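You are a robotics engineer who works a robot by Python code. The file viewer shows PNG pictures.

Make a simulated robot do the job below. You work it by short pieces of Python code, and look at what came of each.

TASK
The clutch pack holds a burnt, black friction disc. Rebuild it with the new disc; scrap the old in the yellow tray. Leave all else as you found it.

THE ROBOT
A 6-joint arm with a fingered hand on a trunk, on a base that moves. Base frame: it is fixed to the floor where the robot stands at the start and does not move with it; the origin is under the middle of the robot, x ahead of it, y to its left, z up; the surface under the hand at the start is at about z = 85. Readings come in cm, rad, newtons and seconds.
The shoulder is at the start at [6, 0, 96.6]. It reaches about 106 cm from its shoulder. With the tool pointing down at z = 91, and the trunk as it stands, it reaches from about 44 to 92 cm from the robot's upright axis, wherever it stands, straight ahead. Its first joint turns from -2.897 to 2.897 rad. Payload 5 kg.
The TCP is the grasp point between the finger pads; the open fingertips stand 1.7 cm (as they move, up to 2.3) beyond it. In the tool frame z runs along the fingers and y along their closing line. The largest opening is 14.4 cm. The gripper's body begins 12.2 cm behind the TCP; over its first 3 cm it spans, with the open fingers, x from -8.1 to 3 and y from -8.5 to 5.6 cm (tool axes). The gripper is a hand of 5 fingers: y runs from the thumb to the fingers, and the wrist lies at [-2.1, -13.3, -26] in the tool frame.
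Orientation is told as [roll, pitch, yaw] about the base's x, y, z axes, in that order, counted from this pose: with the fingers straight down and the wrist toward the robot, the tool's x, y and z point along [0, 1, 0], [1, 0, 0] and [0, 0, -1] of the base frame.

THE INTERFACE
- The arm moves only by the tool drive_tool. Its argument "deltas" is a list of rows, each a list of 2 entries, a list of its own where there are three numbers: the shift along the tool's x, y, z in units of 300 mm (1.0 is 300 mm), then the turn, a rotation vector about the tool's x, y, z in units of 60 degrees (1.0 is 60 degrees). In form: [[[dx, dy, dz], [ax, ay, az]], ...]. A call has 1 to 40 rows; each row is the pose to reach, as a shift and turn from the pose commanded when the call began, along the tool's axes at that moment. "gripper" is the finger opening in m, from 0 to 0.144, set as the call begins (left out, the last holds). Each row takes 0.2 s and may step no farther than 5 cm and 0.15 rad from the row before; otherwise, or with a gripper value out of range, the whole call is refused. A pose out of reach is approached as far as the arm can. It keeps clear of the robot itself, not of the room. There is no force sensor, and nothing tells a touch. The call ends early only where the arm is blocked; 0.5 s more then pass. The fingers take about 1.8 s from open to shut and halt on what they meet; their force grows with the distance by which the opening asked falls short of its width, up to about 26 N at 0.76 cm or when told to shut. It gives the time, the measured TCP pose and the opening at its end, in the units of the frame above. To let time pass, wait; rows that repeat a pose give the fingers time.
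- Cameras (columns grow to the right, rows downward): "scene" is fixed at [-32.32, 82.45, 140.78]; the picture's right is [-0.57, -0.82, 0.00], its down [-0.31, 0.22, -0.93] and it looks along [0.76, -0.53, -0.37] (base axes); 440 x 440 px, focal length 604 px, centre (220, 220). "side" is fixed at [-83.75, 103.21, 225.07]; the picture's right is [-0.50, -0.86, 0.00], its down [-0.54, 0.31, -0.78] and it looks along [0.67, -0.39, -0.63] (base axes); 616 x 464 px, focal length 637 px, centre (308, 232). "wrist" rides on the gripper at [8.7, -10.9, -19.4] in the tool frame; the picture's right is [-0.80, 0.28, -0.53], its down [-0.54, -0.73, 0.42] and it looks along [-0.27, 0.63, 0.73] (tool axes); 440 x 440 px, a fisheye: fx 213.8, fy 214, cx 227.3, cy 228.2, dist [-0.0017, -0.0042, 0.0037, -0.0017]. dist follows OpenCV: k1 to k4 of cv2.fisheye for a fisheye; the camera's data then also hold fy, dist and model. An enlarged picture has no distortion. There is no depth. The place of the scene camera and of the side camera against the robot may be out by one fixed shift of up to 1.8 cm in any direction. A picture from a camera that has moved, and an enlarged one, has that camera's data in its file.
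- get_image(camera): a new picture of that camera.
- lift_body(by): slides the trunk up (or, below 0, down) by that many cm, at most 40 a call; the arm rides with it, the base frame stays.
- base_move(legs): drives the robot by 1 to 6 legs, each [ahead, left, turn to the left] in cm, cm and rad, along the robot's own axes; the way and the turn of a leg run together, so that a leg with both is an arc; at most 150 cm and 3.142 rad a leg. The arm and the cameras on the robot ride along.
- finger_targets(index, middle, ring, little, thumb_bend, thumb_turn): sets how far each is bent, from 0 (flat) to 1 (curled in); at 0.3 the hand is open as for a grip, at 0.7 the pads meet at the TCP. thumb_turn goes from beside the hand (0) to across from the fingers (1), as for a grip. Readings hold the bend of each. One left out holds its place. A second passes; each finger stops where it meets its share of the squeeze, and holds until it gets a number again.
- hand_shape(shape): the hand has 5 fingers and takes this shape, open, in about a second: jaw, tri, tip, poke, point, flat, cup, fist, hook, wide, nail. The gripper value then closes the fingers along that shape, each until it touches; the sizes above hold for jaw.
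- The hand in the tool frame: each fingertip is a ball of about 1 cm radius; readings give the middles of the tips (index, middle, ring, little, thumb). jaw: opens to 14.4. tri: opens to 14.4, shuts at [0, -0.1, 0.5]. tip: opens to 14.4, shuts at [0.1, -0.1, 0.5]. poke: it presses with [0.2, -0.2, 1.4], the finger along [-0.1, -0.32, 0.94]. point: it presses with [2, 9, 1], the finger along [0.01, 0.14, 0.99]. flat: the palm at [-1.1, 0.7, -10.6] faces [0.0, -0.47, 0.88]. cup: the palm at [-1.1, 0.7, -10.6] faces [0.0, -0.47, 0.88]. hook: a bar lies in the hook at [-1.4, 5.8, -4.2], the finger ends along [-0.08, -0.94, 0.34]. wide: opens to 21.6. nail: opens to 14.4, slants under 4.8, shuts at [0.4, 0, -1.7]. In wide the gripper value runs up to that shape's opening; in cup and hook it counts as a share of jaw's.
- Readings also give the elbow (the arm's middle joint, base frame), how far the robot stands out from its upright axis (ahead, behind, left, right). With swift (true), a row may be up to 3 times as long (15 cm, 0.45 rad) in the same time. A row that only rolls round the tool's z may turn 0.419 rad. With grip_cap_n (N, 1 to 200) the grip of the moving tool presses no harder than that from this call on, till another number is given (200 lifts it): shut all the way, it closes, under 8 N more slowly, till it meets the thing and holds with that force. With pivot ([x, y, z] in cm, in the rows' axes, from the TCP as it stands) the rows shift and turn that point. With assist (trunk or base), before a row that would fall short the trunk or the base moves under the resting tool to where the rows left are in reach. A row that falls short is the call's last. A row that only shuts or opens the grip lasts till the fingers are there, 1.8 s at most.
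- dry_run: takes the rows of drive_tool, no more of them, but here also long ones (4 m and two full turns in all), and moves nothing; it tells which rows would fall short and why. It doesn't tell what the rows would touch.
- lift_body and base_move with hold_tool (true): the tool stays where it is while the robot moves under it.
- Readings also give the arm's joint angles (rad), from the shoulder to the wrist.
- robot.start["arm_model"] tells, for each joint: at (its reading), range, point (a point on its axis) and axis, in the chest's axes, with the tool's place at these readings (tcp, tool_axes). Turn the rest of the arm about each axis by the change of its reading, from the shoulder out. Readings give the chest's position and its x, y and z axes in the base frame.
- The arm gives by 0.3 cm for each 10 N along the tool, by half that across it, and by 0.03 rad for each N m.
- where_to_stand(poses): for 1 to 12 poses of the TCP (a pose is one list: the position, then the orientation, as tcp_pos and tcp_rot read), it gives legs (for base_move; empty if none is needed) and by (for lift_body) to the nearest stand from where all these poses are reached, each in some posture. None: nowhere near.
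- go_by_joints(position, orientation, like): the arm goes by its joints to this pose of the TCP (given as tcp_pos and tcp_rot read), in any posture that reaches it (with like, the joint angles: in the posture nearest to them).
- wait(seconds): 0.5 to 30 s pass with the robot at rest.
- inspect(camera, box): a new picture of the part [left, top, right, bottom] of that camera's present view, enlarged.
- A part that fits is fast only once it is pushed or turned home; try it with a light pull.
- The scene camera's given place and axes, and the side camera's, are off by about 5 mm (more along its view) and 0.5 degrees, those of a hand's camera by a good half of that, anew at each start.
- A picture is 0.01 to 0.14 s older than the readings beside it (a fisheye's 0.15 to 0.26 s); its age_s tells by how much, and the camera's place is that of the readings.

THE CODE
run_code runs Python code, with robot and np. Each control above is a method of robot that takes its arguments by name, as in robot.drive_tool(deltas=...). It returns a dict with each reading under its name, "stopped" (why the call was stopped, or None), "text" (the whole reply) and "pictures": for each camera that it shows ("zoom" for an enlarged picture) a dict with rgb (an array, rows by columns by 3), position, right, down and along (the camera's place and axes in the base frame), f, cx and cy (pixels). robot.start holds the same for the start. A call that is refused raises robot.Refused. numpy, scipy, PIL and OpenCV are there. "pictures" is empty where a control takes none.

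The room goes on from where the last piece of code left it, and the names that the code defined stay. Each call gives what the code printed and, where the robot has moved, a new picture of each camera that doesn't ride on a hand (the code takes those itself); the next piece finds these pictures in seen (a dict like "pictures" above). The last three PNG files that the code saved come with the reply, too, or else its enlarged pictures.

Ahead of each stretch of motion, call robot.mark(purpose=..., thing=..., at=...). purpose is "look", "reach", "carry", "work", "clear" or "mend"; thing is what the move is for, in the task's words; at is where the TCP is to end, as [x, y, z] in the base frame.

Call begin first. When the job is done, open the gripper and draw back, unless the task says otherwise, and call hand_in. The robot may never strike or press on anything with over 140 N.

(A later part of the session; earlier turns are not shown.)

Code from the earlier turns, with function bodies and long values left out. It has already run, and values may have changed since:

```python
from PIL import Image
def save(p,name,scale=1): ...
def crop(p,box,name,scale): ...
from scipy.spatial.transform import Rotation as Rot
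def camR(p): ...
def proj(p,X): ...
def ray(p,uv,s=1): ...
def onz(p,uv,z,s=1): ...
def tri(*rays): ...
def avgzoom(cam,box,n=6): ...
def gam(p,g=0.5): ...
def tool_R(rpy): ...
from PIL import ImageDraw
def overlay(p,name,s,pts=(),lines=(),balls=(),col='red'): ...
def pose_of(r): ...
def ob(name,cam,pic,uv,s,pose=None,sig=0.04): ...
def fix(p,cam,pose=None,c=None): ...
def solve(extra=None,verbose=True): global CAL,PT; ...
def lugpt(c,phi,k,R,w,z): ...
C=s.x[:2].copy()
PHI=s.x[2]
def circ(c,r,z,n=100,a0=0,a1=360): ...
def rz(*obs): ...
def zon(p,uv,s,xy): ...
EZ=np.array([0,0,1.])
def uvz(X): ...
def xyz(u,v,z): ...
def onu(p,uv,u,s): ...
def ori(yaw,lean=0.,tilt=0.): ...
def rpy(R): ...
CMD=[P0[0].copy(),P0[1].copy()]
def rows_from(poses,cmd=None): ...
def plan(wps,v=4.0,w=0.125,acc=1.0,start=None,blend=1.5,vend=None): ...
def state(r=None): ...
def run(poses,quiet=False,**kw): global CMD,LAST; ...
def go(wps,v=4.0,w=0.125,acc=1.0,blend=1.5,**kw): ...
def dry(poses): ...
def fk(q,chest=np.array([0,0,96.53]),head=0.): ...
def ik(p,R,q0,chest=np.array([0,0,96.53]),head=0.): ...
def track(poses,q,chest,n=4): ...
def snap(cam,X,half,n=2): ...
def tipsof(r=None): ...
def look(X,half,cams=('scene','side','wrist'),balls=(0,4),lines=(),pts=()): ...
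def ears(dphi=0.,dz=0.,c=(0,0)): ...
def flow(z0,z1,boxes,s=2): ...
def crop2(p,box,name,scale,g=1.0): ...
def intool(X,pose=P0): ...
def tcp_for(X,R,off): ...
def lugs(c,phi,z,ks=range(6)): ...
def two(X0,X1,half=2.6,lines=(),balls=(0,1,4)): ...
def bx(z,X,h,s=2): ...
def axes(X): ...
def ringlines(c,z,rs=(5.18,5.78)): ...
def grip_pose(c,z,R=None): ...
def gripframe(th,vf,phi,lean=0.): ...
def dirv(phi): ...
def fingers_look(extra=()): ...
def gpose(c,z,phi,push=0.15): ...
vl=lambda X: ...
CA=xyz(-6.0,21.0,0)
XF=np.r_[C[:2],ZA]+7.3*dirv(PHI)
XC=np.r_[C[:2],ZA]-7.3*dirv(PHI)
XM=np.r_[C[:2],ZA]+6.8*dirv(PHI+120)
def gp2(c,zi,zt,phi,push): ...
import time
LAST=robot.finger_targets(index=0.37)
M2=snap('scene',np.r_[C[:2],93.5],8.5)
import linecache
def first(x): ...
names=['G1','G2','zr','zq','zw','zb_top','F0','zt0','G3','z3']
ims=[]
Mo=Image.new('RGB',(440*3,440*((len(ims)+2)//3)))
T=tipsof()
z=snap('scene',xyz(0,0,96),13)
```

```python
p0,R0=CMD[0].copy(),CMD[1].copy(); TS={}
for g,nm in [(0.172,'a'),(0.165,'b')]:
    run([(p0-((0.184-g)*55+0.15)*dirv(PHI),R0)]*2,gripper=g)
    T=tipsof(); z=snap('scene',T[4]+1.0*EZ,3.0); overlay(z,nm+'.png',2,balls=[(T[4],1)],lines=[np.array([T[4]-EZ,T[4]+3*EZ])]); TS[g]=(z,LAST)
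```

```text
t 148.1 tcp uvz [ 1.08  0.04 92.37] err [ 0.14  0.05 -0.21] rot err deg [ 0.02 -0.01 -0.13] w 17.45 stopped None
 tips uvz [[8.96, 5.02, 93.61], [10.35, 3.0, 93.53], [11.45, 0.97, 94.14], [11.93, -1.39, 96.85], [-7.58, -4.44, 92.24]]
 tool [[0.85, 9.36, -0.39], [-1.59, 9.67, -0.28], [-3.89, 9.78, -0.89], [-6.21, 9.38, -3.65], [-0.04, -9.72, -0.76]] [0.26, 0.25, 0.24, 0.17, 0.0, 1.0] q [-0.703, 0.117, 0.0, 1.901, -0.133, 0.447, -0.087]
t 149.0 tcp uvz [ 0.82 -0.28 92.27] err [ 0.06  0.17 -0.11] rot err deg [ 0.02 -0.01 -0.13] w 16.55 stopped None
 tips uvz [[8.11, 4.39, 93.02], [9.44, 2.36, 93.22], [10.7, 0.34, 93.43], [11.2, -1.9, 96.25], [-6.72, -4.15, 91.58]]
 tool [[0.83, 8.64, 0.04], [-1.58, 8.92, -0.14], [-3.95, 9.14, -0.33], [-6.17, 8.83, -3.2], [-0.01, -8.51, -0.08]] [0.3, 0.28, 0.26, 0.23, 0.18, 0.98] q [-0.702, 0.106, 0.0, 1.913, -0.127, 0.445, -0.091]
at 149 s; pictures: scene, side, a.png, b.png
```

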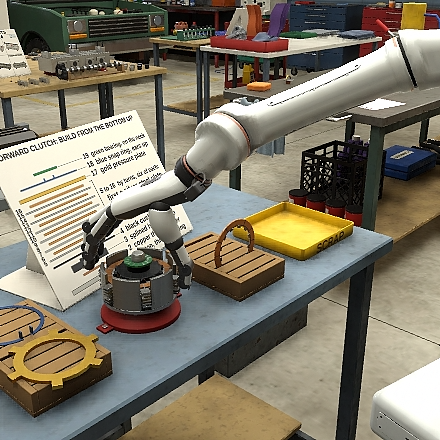

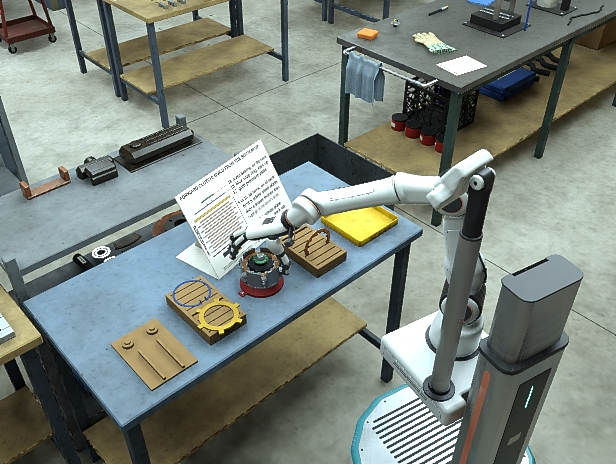

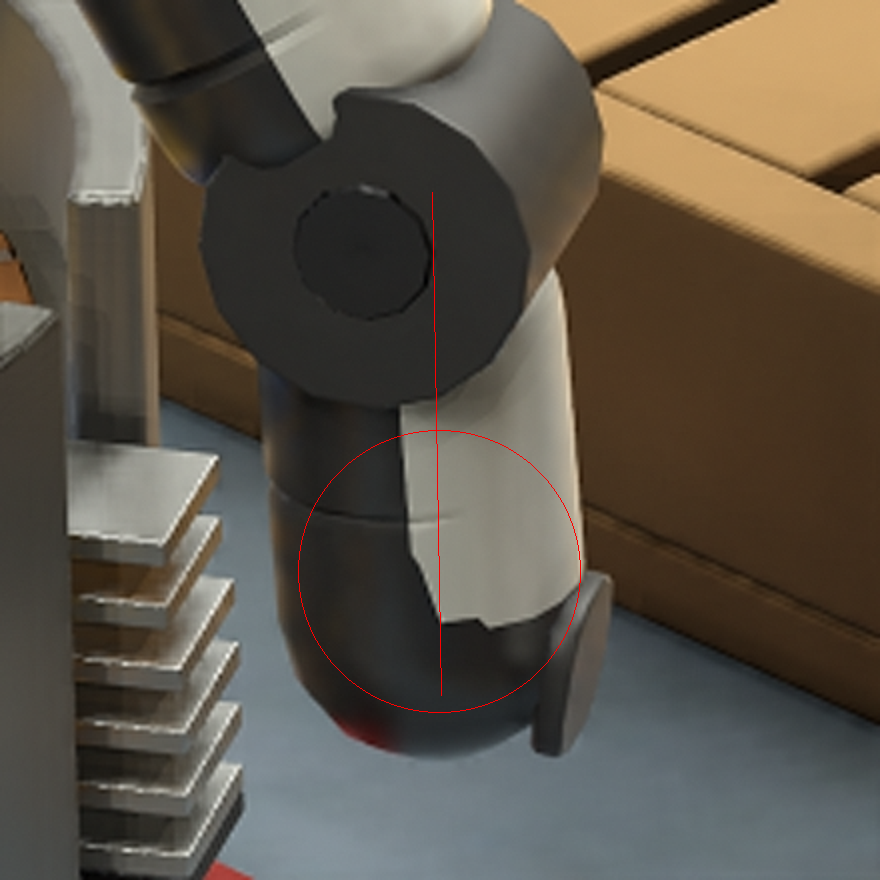

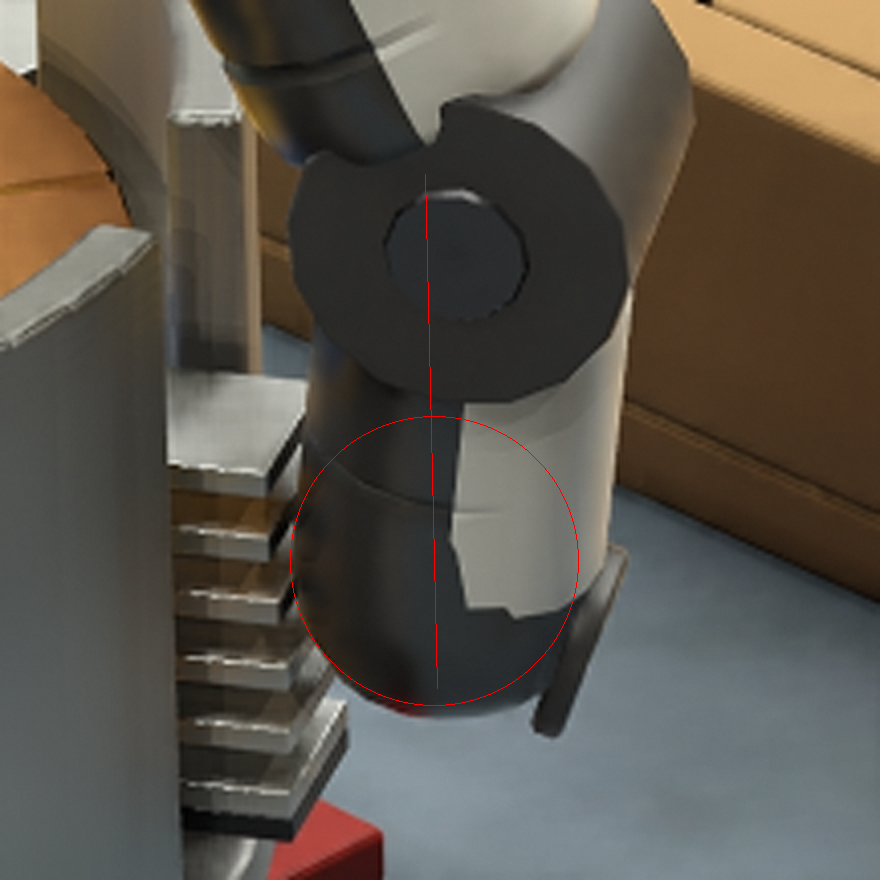

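```python
run([tuple(CMD)]*2,gripper=0.1685)
LAST=robot.finger_targets(index=0.35,middle=0.29); state()
T=tipsof(); z=snap('scene',T[4]+1.0*EZ,3.0); overlay(z,'b.png',2,balls=[(T[4],1)],lines=[np.array([T[4]-EZ,T[4]+3*EZ])]); TS[0.1685]=(z,LAST)
z=snap('scene',T[0]+1.0*EZ,3.0); overlay(z,'a.png',2,balls=[(T[0],1)],lines=[np.array([T[0]-EZ,T[0]+3*EZ])])
```

```text
t 149.5 tcp uvz [ 0.88 -0.25 92.29] err [ 0.    0.14 -0.13] rot err deg [ 0.02 -0.01 -0.13] w 16.81 stopped None
 tips uvz [[8.77, 4.75, 93.5], [9.92, 2.58, 93.27], [11.04, 0.5, 93.81], [11.57, -1.59, 96.62], [-7.58, -4.56, 92.02]]
 tool [[0.85, 9.37, -0.36], [-1.6, 9.39, -0.13], [-3.96, 9.48, -0.67], [-6.06, 9.26, -3.51], [0.01, -9.48, -0.59]] [0.26, 0.25, 0.25, 0.19, 0.0, 0.98] q [-0.702, 0.106, 0.0, 1.913, -0.127, 0.445, -0.091]
t 150.5 tcp uvz [ 0.87 -0.24 92.29] err [ 0.01  0.14 -0.13] rot err deg [ 0.02 -0.01 -0.13] w 15.7 stopped None
 tips uvz [[7.25, 3.98, 92.48], [9.39, 2.38, 92.6], [11.03, 0.5, 93.81], [11.56, -1.59, 96.62], [-7.59, -4.56, 92.02]]
 tool [[0.85, 7.59, 0.5], [-1.55, 8.77, 0.49], [-3.96, 9.48, -0.67], [-6.06, 9.26, -3.51], [0.01, -9.48, -0.59]] [0.34, 0.28, 0.25, 0.19, 0.0, 0.98] q [-0.702, 0.106, 0.0, 1.913, -0.127, 0.445, -0.091]
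at 151 s; pictures: scene, side, b.png, a.png
```

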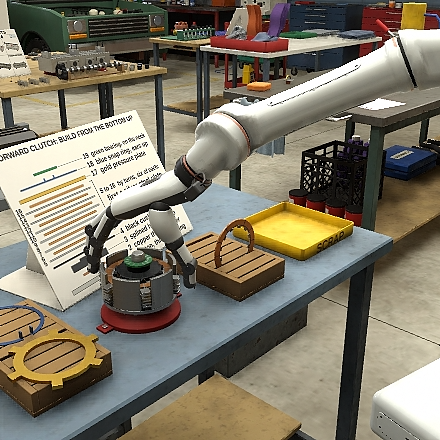

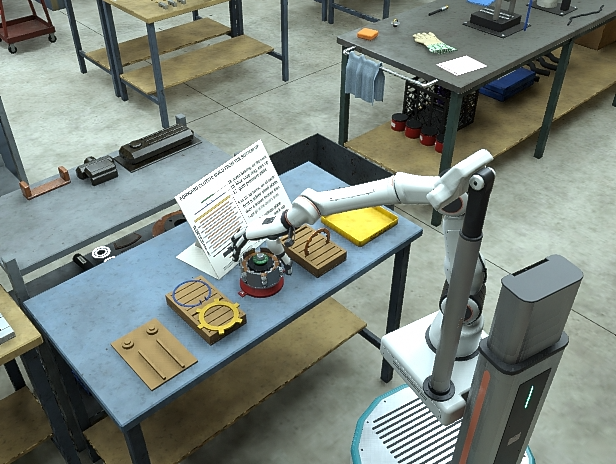

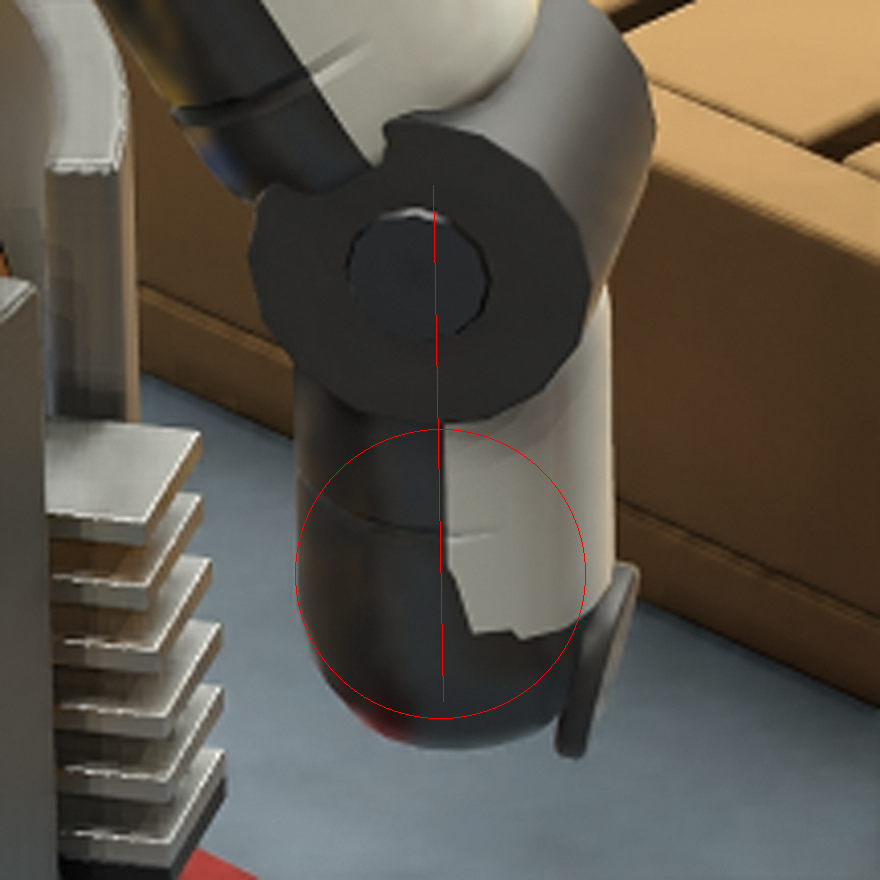

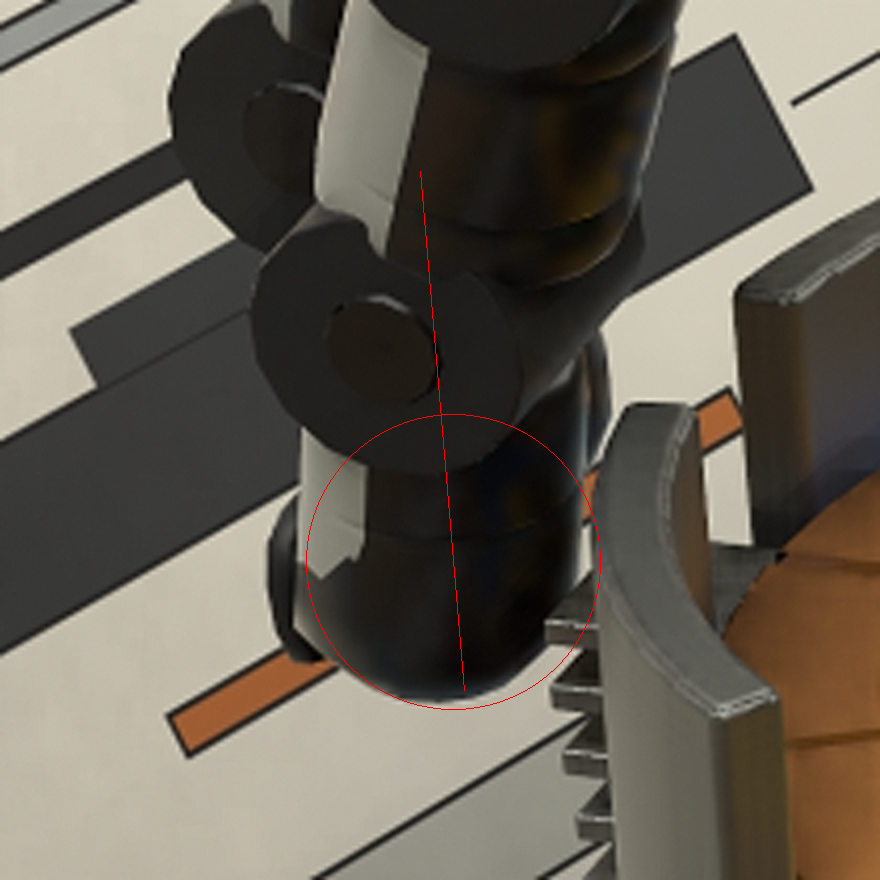

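```python
THV=np.array([0,-9.64,-0.6]); IXV=np.array([0.86,6.45,0.52])
def gp3(c,zi,zt,phi,rt):
    "zi, zt: heights of the index and thumb tip centres; rt: distance of the thumb tip from the plate's axis"
    R,_=gripframe(THV,IXV,phi); Q=Rot.from_rotvec(np.cross(dirv(phi),EZ)*(zi-zt)/16.1).as_matrix(); R=Q@R
    return np.r_[c[:2],zt]-rt*dirv(phi)-R@THV,R
print(uvz(CMD[0]),uvz(gp3(C,92.4,91.89,PHI,8.95)[0]),rpy(CMD[1]),rpy(gp3(C,92.4,91.89,PHI,8.95)[1]))
robot.mark(purpose='reach',thing='upper three steel plates with their friction discs',at=[float(x) for x in gp3(C,91.2,91.08,PHI,7.9)[0]])
go([gp3(C,92.15,91.85,PHI,8.35),gp3(C,91.2,91.06,PHI,8.25),gp3(C,91.2,91.06,PHI,7.92)],v=0.6,acc=0.4,blend=0.05)
A3=two(XF+0.2*EZ,XC+0.2*EZ,half=3.0,balls=(0,4),lines=lugs(C,PHI,91.6,[0,3]))
M2=snap('scene',np.r_[C[:2],93.5],8.5); save(M2,'c.png',2)
```

```text
[ 0.89 -0.1  92.16] [ 0.85 -0.1  92.27] [ 0.   -0.09  0.69] [ 0.   -0.1   0.69]
t 151.8 tcp uvz [ 1.78  0.35 91.3 ] err [-0.03  0.07 -0.09] rot err deg [-0.22 -0.38  0.  ] w 15.54 stopped None
 tips uvz [[7.87, 4.44, 91.24], [10.31, 2.97, 91.45], [11.96, 1.1, 92.64], [12.55, -0.99, 95.44], [-6.82, -4.1, 91.1]]
 tool [[0.87, 7.26, 0.6], [-1.55, 8.77, 0.49], [-3.96, 9.48, -0.67], [-6.06, 9.26, -3.51], [-0.05, -9.67, -0.52]] [0.35, 0.28, 0.25, 0.19, 0.0, 0.98] q [-0.702, 0.152, 0.0, 1.878, -0.115, 0.452, -0.101]
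at 152 s; pictures: scene, side, a.png, b.png, c.png
```

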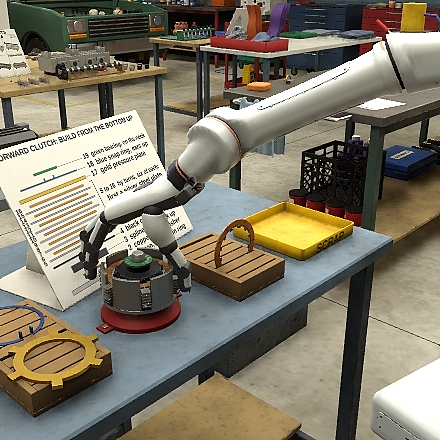

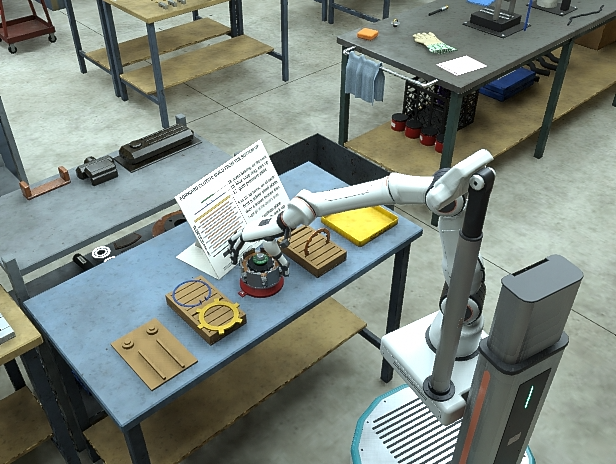

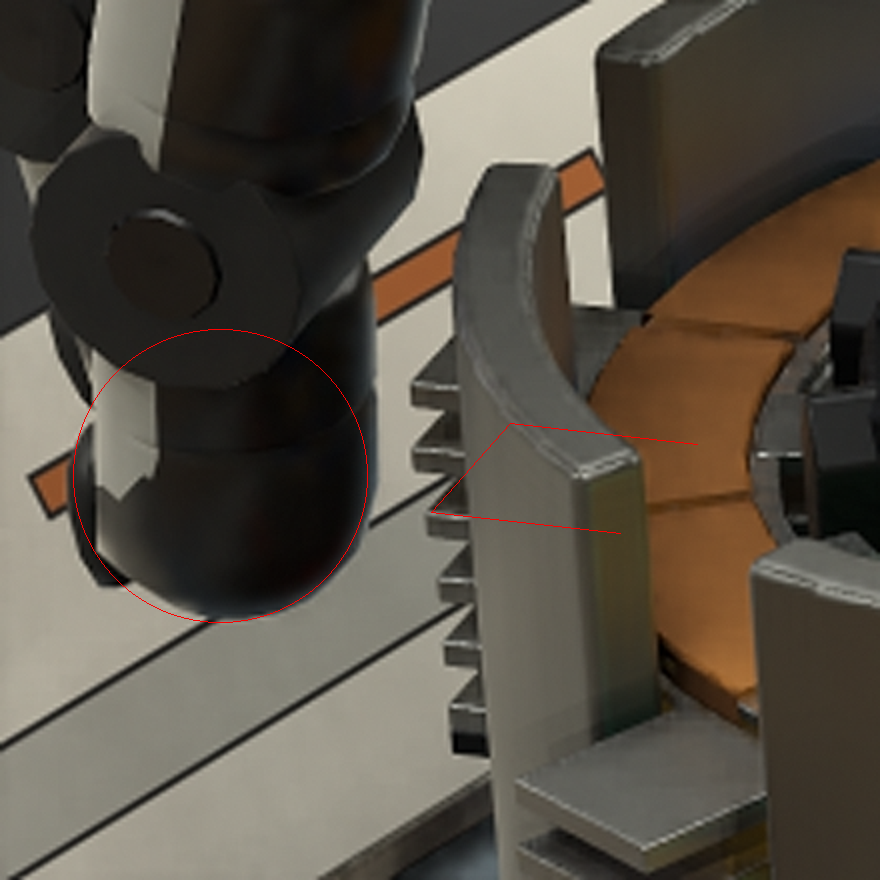

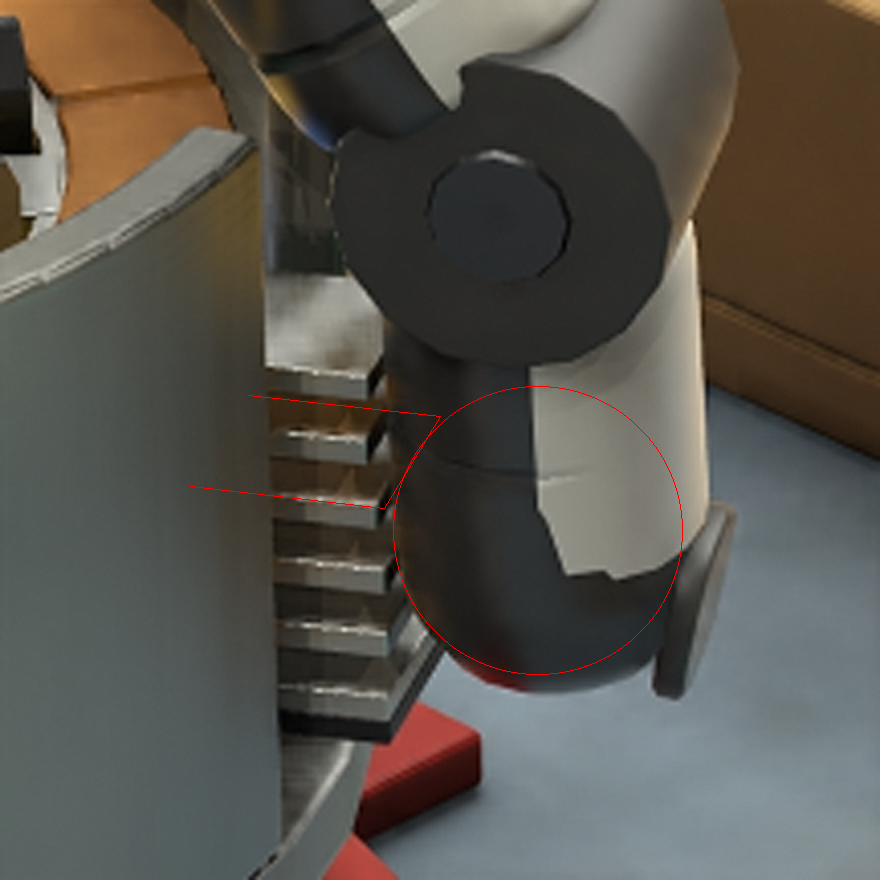

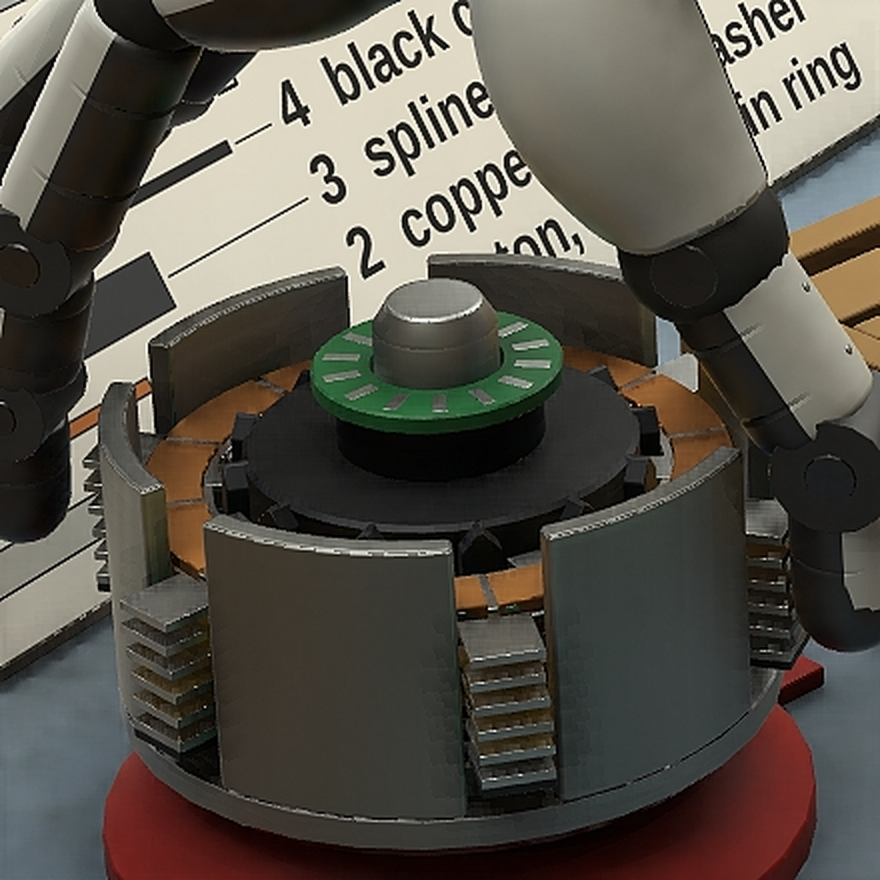

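```python
go([gp3(C,91.15,91.03,PHI,7.78)],v=0.3,acc=0.3,quiet=True)
FSHUT=dict(index=0.50)
LAST=robot.finger_targets(**FSHUT); state()
_=snap('scene',XF,3.0,n=1); time.sleep(1.0)
A3=two(XF+0.2*EZ,XC+0.2*EZ,half=3.0,balls=(0,4),lines=lugs(C,PHI,91.6,[0,3]))
M2=snap('scene',XM+EZ*0.8,3.0); save(M2,'c.png',2)
```

```text
t 153.5 tcp uvz [ 1.94  0.36 91.31] err [-0.07  0.13 -0.14] rot err deg [-0.47 -0.04 -0.  ] w 14.02 stopped None
 tips uvz [[6.66, 3.76, 91.03], [10.46, 2.97, 91.51], [12.11, 1.1, 92.7], [12.68, -0.99, 95.5], [-6.73, -4.11, 91.04]]
 tool [[0.88, 5.71, 0.75], [-1.55, 8.77, 0.49], [-3.96, 9.48, -0.67], [-6.06, 9.26, -3.51], [-0.03, -9.74, -0.51]] [0.43, 0.28, 0.25, 0.19, 0.0, 0.97] q [-0.702, 0.154, 0.0, 1.874, -0.113, 0.445, -0.099]
at 153 s; pictures: scene, side, a.png, b.png, c.png
```

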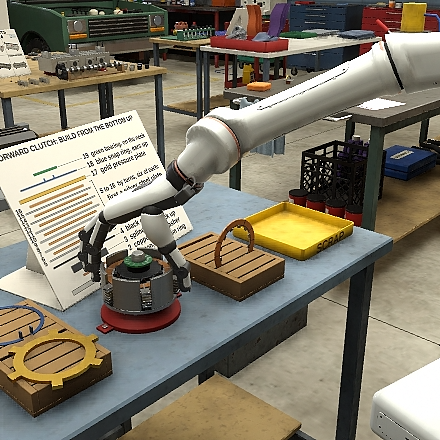

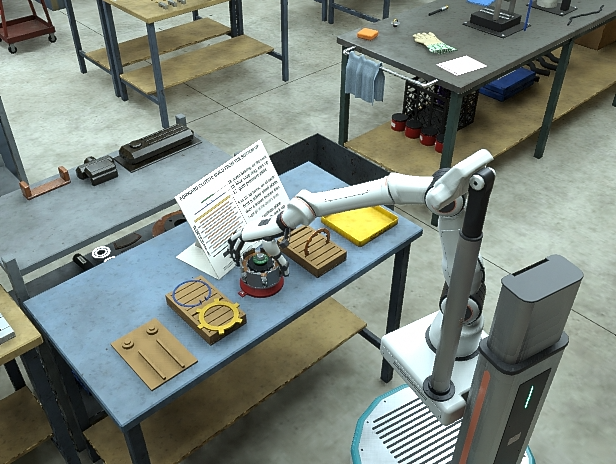

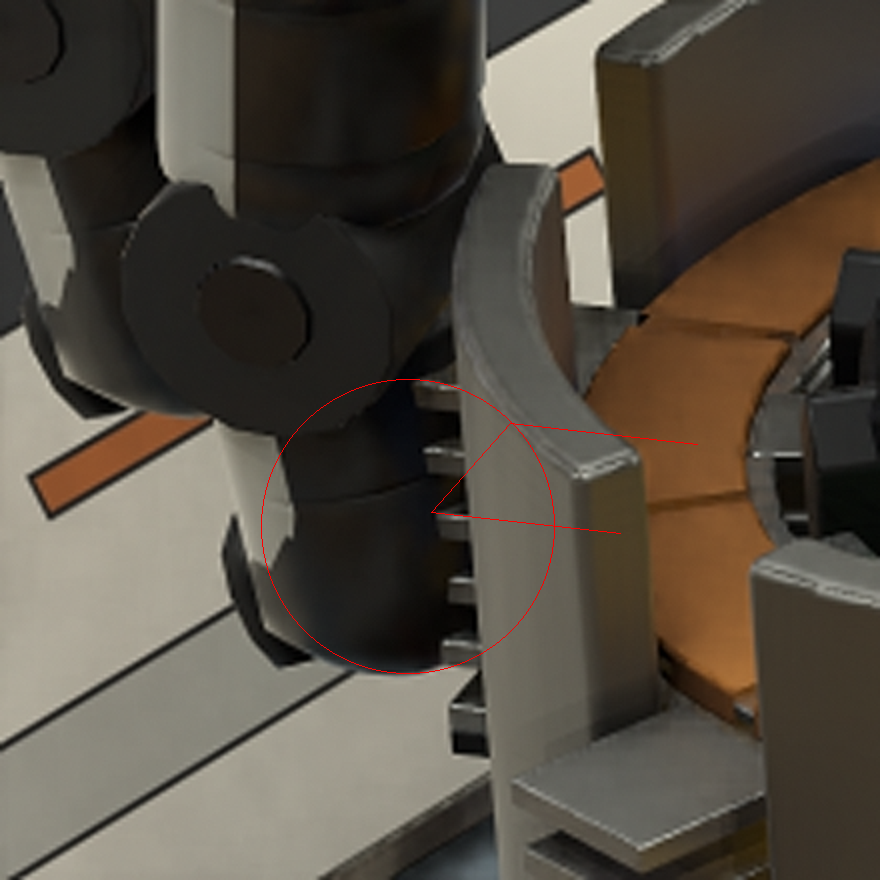

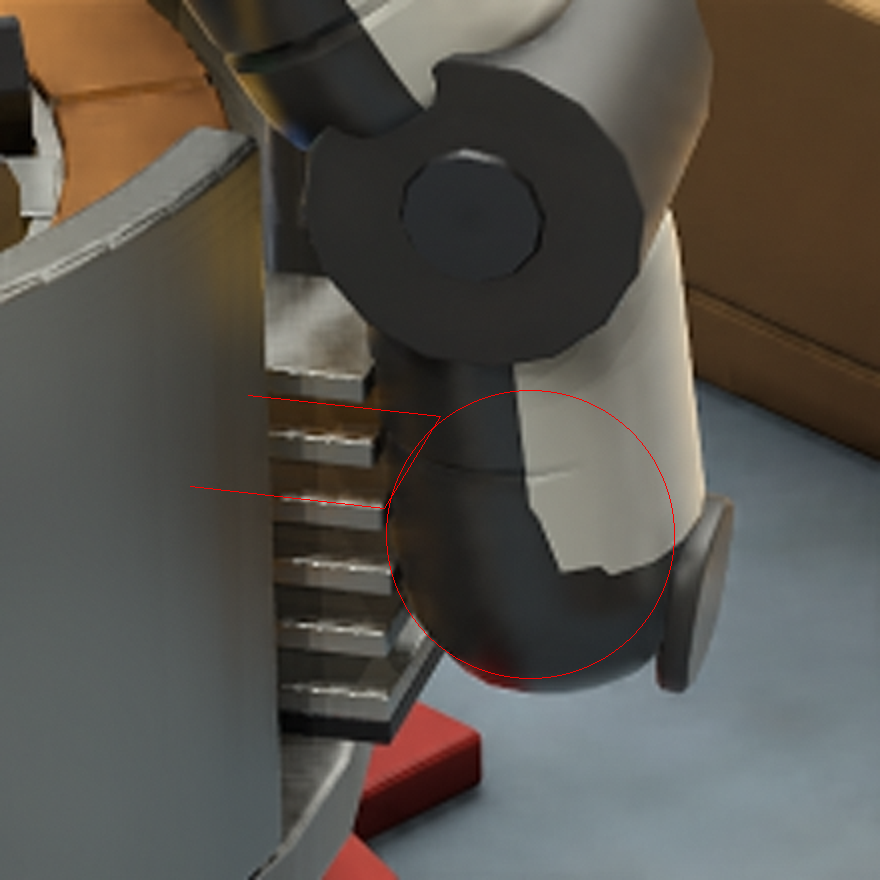

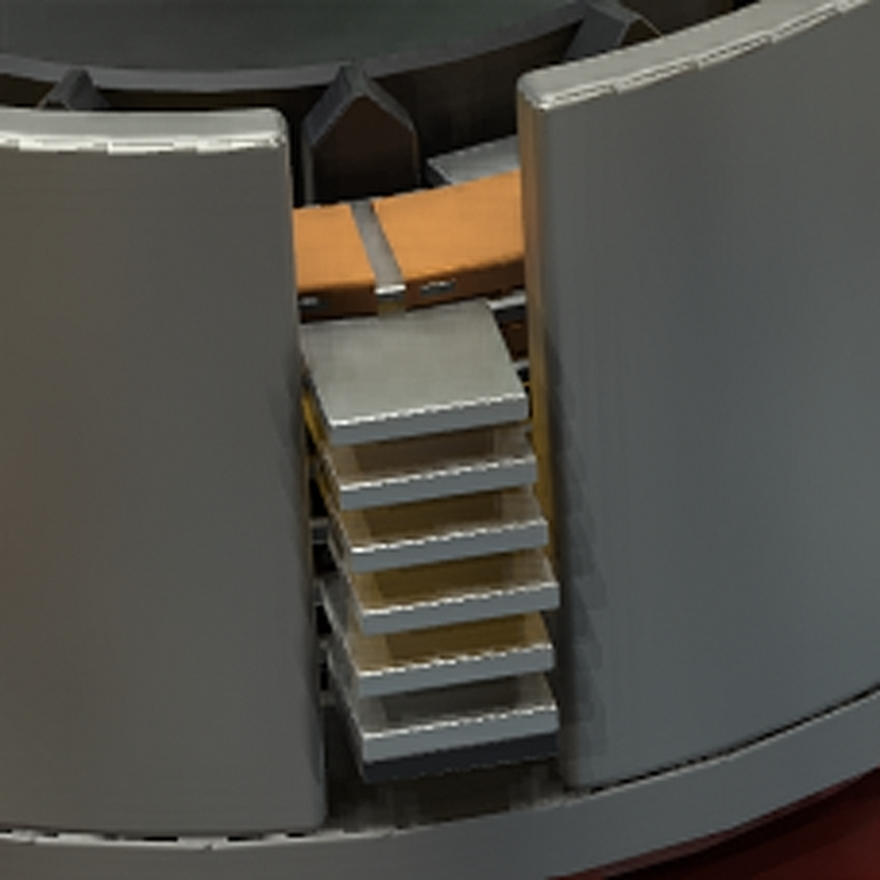

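```python
robot.mark(purpose='carry',thing='upper three steel plates with their friction discs',at=[float(x) for x in gp3(CA,89.3,89.2,86,7.8)[0]])
go([gp3(C,92.45,92.33,PHI,7.8)],v=0.5,acc=0.3)
A4=two(XF+1.5*EZ,XC+1.5*EZ,half=3.0,balls=(0,4))
M3=snap('scene',np.r_[C[:2],93.5],8.5); save(M3,'c.png',2)
```

```text
t 154.5 tcp uvz [ 1.95  0.5  92.54] err [-0.1  -0.02 -0.07] rot err deg [-0.16 -0.14  0.07] w 13.86 stopped None
 tips uvz [[6.39, 3.83, 92.26], [10.48, 3.1, 92.71], [12.13, 1.23, 93.91], [12.7, -0.84, 96.72], [-6.84, -3.92, 92.28]]
 tool [[0.95, 5.43, 0.7], [-1.55, 8.77, 0.49], [-3.96, 9.48, -0.67], [-6.06, 9.26, -3.51], [0.05, -9.83, -0.49]] [0.44, 0.28, 0.25, 0.19, 0.0, 0.97] q [-0.7, 0.143, 0.0, 1.857, -0.124, 0.48, -0.108]
at 155 s; pictures: scene, side, a.png, b.png, c.png
```

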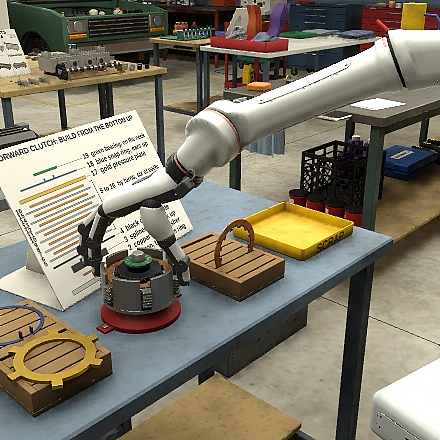

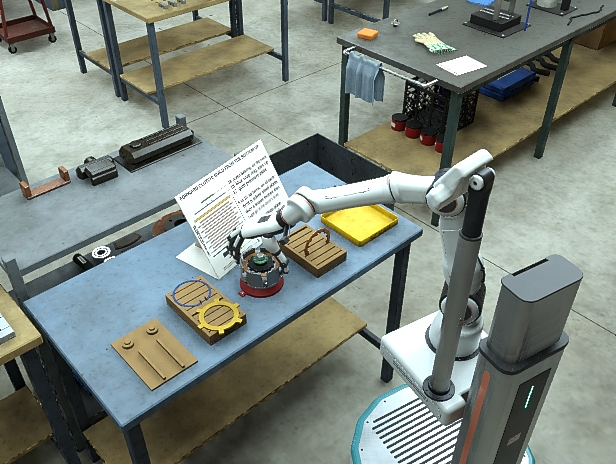

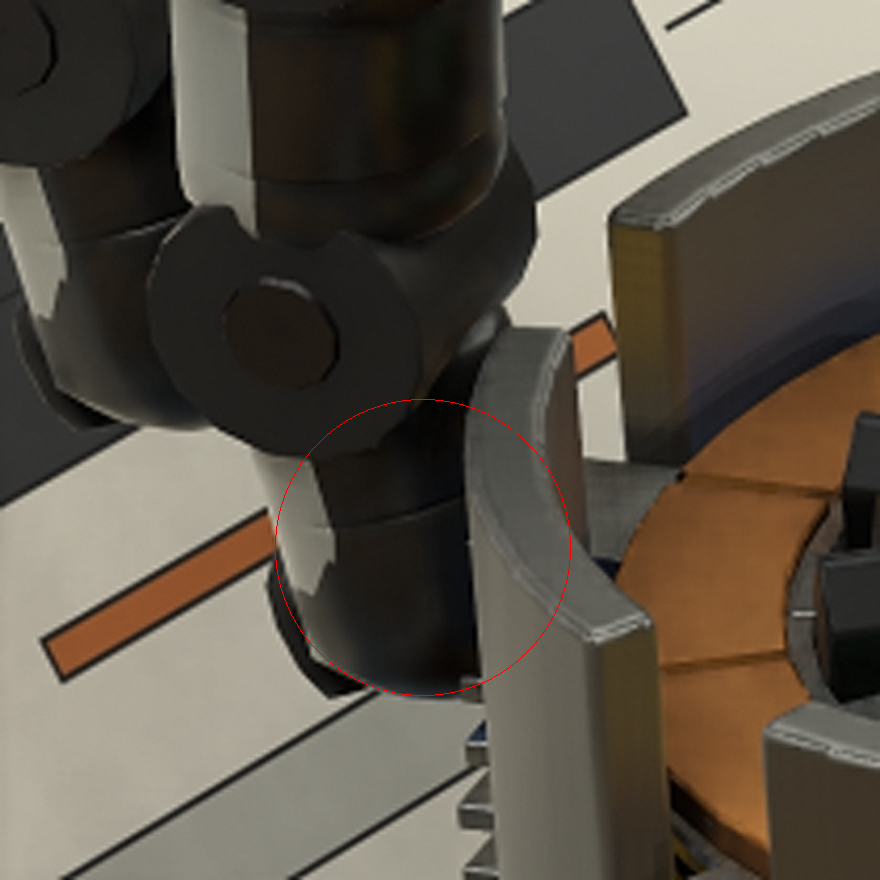

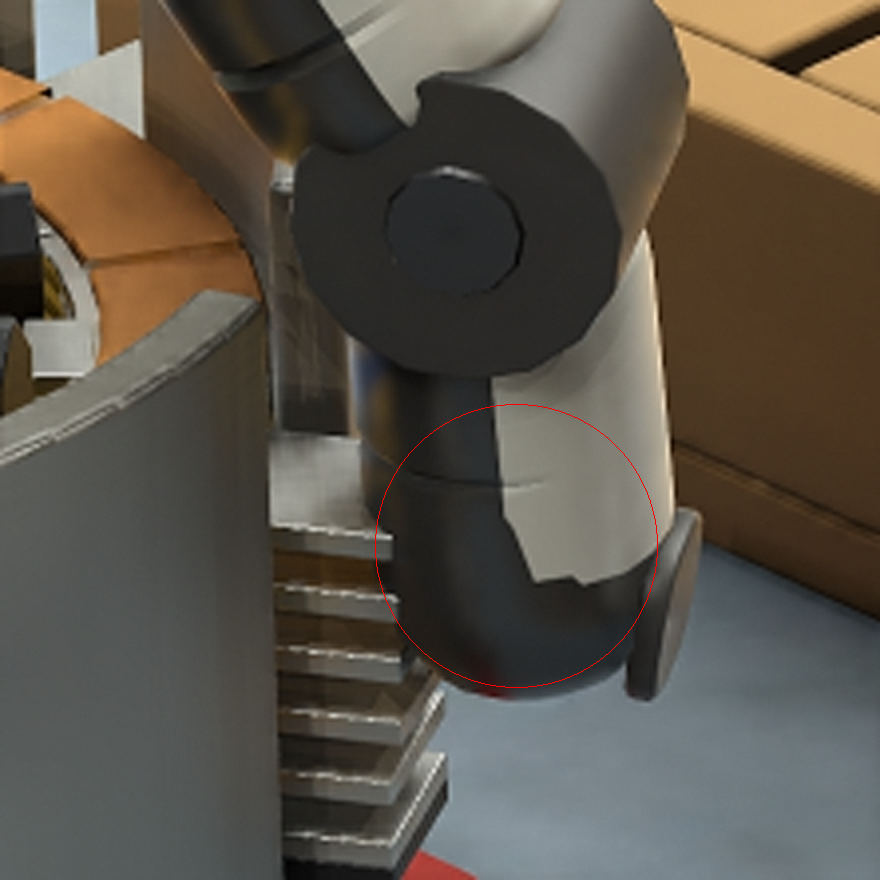

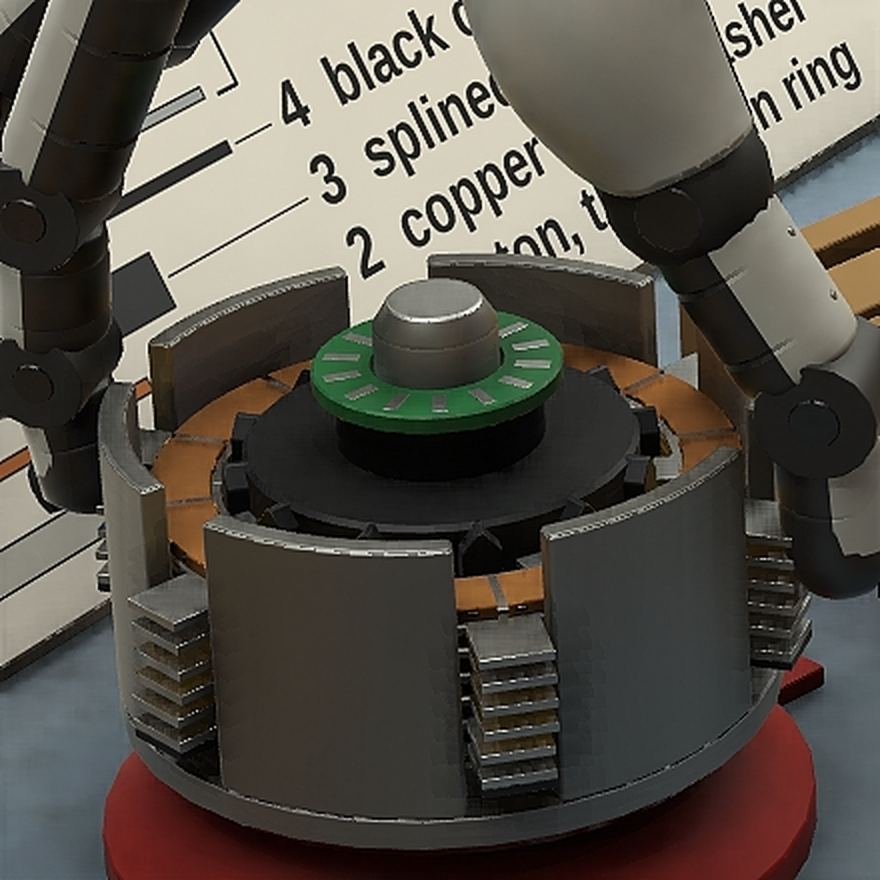

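```python
robot.mark(purpose='mend',thing='top steel plate with its friction disc',at=[float(x) for x in gp3(C,92.2,92.0,PHI,7.8)[0]])
p0,R0=gp3(C,92.6,92.5,PHI,9.35)
run([(CMD[0],CMD[1]),(CMD[0]*.5+p0*.5,R0),(p0,R0)],gripper=0.172)
run([(p0,R0)]*2,gripper=0.165)
T=tipsof(); z=snap('scene',T[4]+1.0*EZ,3.0); overlay(z,'b.png',2,balls=[(T[4],1)],lines=[np.array([T[4]-EZ,T[4]+3*EZ])])
z=snap('scene',T[0]+1.0*EZ,3.0); overlay(z,'a.png',2,balls=[(T[0],1)],lines=[np.array([T[0]-EZ,T[0]+3*EZ])])
```

```text
t 156.4 tcp uvz [ 0.38 -0.35 92.84] err [ 0.14  0.05 -0.21] rot err deg [-0.19 -0.08  0.07] w 17.18 stopped None
 tips uvz [[8.44, 4.8, 93.97], [9.73, 2.59, 93.87], [10.68, 0.6, 94.48], [11.32, -1.8, 97.09], [-8.42, -4.62, 92.7]]
 tool [[0.93, 9.58, -0.4], [-1.62, 9.72, -0.3], [-3.83, 9.71, -0.92], [-6.24, 9.39, -3.57], [0.19, -9.76, -0.6]] [0.25, 0.25, 0.23, 0.17, 0.0, 1.0] q [-0.702, 0.096, 0.0, 1.909, -0.122, 0.475, -0.106]
t 157.6 tcp uvz [ 0.4  -0.34 92.86] err [ 0.11  0.05 -0.23] rot err deg [-0.43 -0.    0.  ] w 16.46 stopped None
 tips uvz [[8.11, 4.65, 93.68], [9.41, 2.38, 93.66], [10.39, 0.38, 94.12], [11.02, -1.98, 96.89], [-7.92, -4.59, 92.47]]
 tool [[0.94, 9.17, -0.09], [-1.67, 9.3, -0.08], [-3.9, 9.3, -0.56], [-6.26, 9.01, -3.37], [0.0, -9.34, -0.35]] [0.27, 0.26, 0.25, 0.22, 0.08, 0.98] q [-0.7, 0.098, 0.0, 1.906, -0.122, 0.478, -0.11]
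at 158 s; pictures: scene, side, b.png, a.png
```

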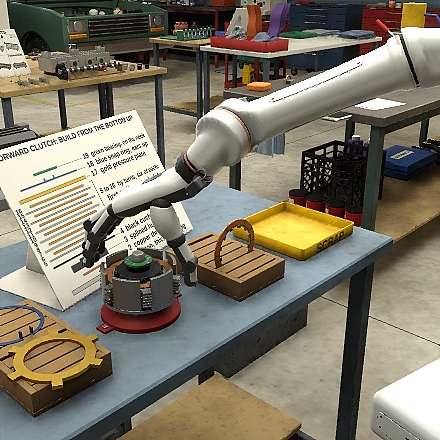

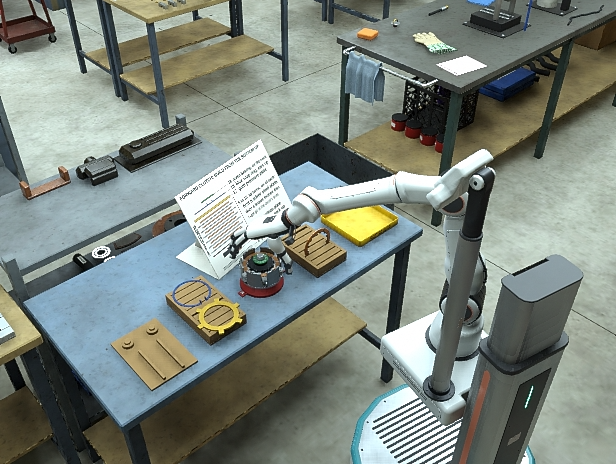

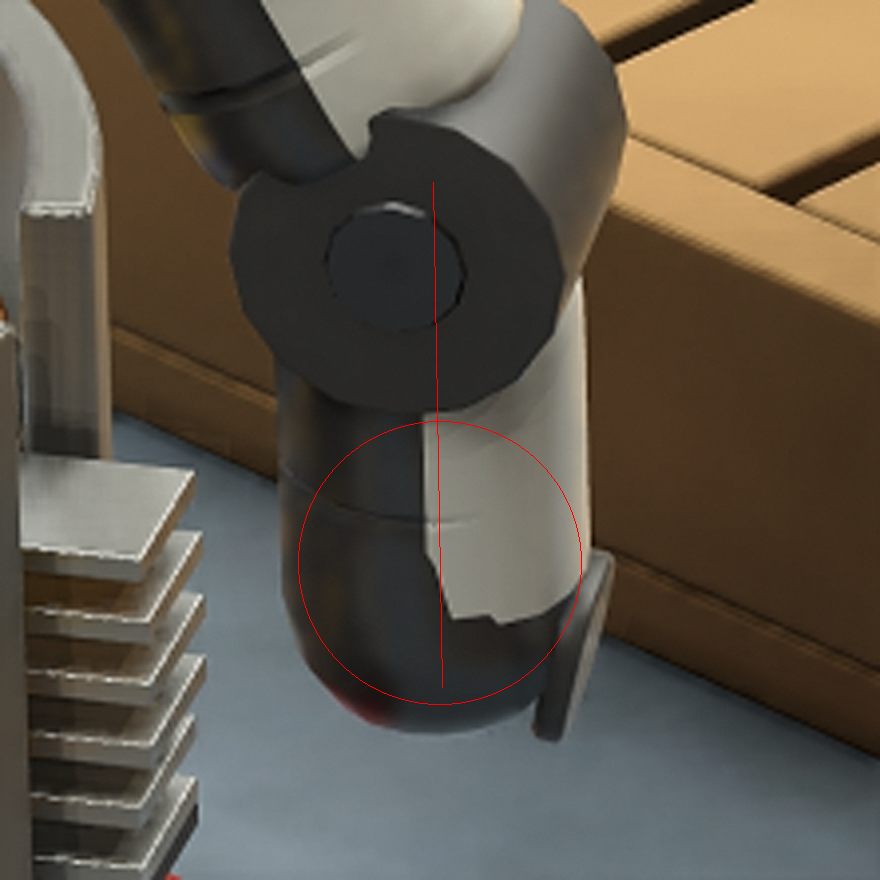

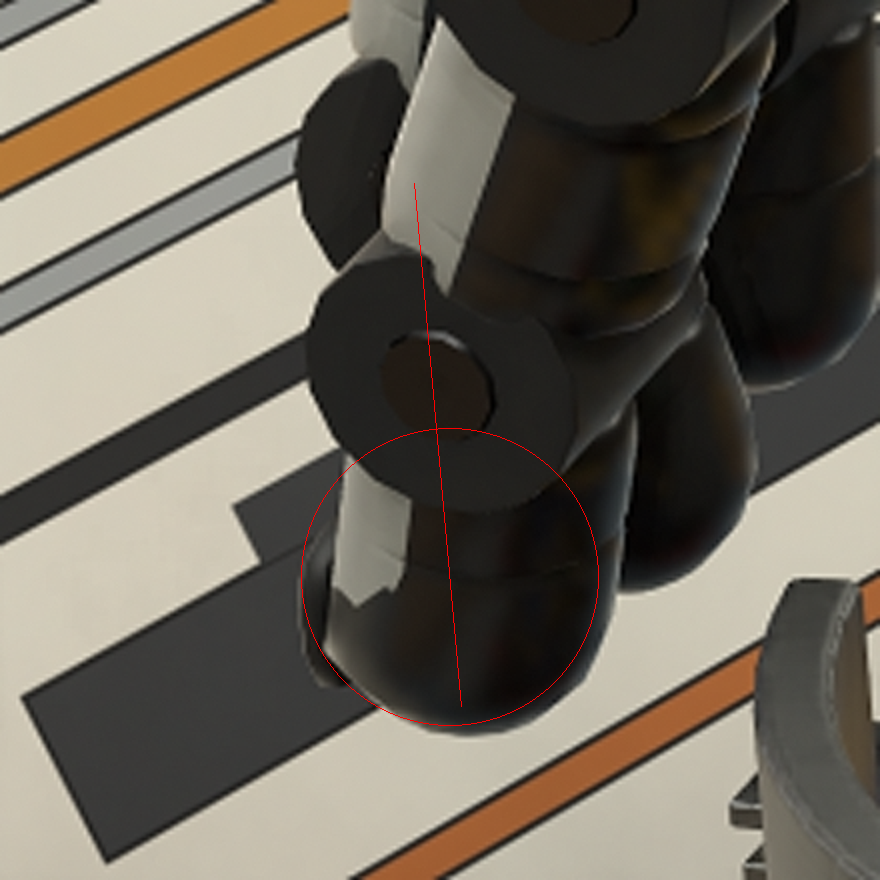

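```python
THV=np.array([0,-9.45,-0.43]); IXV=np.array([0.88,5.85,0.52])
def gp4(c,top,phi,rt,hi=0.45,ht=1.15,up_i=0.,up=0.):
    "top: lug top; hi, ht: how far the tips' centres lie under it; rt: thumb's distance from the axis at lug level; up_i: finger side raised"
    R,_=gripframe(THV,IXV,phi); ax=np.cross(dirv(phi),EZ); a=(ht-hi)/15.35
    R=Rot.from_rotvec(ax*a).as_matrix()@R
    p=np.r_[c[:2],top-ht]-rt*dirv(phi)-R@THV
    o=np.r_[c[:2],top]-7.09*dirv(phi); Q=Rot.from_rotvec(ax*up_i/14.2).as_matrix()
    return o+Q@(p-o)+up*EZ,Q@R
TOP=92.62
go([gp4(C,TOP+0.3,PHI,8.35),gp4(C,TOP,PHI,8.25),gp4(C,TOP,PHI,7.85)],v=0.7,acc=0.4,blend=0.05,quiet=True)
FSHUT=dict(index=0.47)
LAST=robot.finger_targets(**FSHUT); state()
_=snap('scene',XF,3.0,n=1); time.sleep(1.0)
A3=two(XF+0.5*EZ,XC+0.5*EZ,half=3.0,balls=(0,4),lines=lugs(C,PHI,TOP,[0,3]))
M2=snap('scene',XM+EZ*0.8,3.0); save(M2,'c.png',2)
```

```text
t 160.1 tcp uvz [ 1.8   0.52 92.3 ] err [-0.16 -0.2  -0.24] rot err deg [-0.24  0.17  0.06] w 13.82 stopped None
 tips uvz [[6.66, 3.87, 92.37], [10.8, 3.19, 93.41], [11.76, 1.17, 93.88], [12.29, -1.22, 96.62], [-6.6, -3.74, 91.6]]
 tool [[0.8, 5.82, 0.59], [-1.67, 9.3, -0.08], [-3.9, 9.3, -0.56], [-6.26, 9.01, -3.37], [-0.02, -9.44, -0.36]] [0.43, 0.26, 0.25, 0.22, 0.06, 0.98] q [-0.703, 0.122, 0.0, 1.899, -0.127, 0.419, -0.07]
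at 160 s; pictures: scene, side, a.png, b.png, c.png
```

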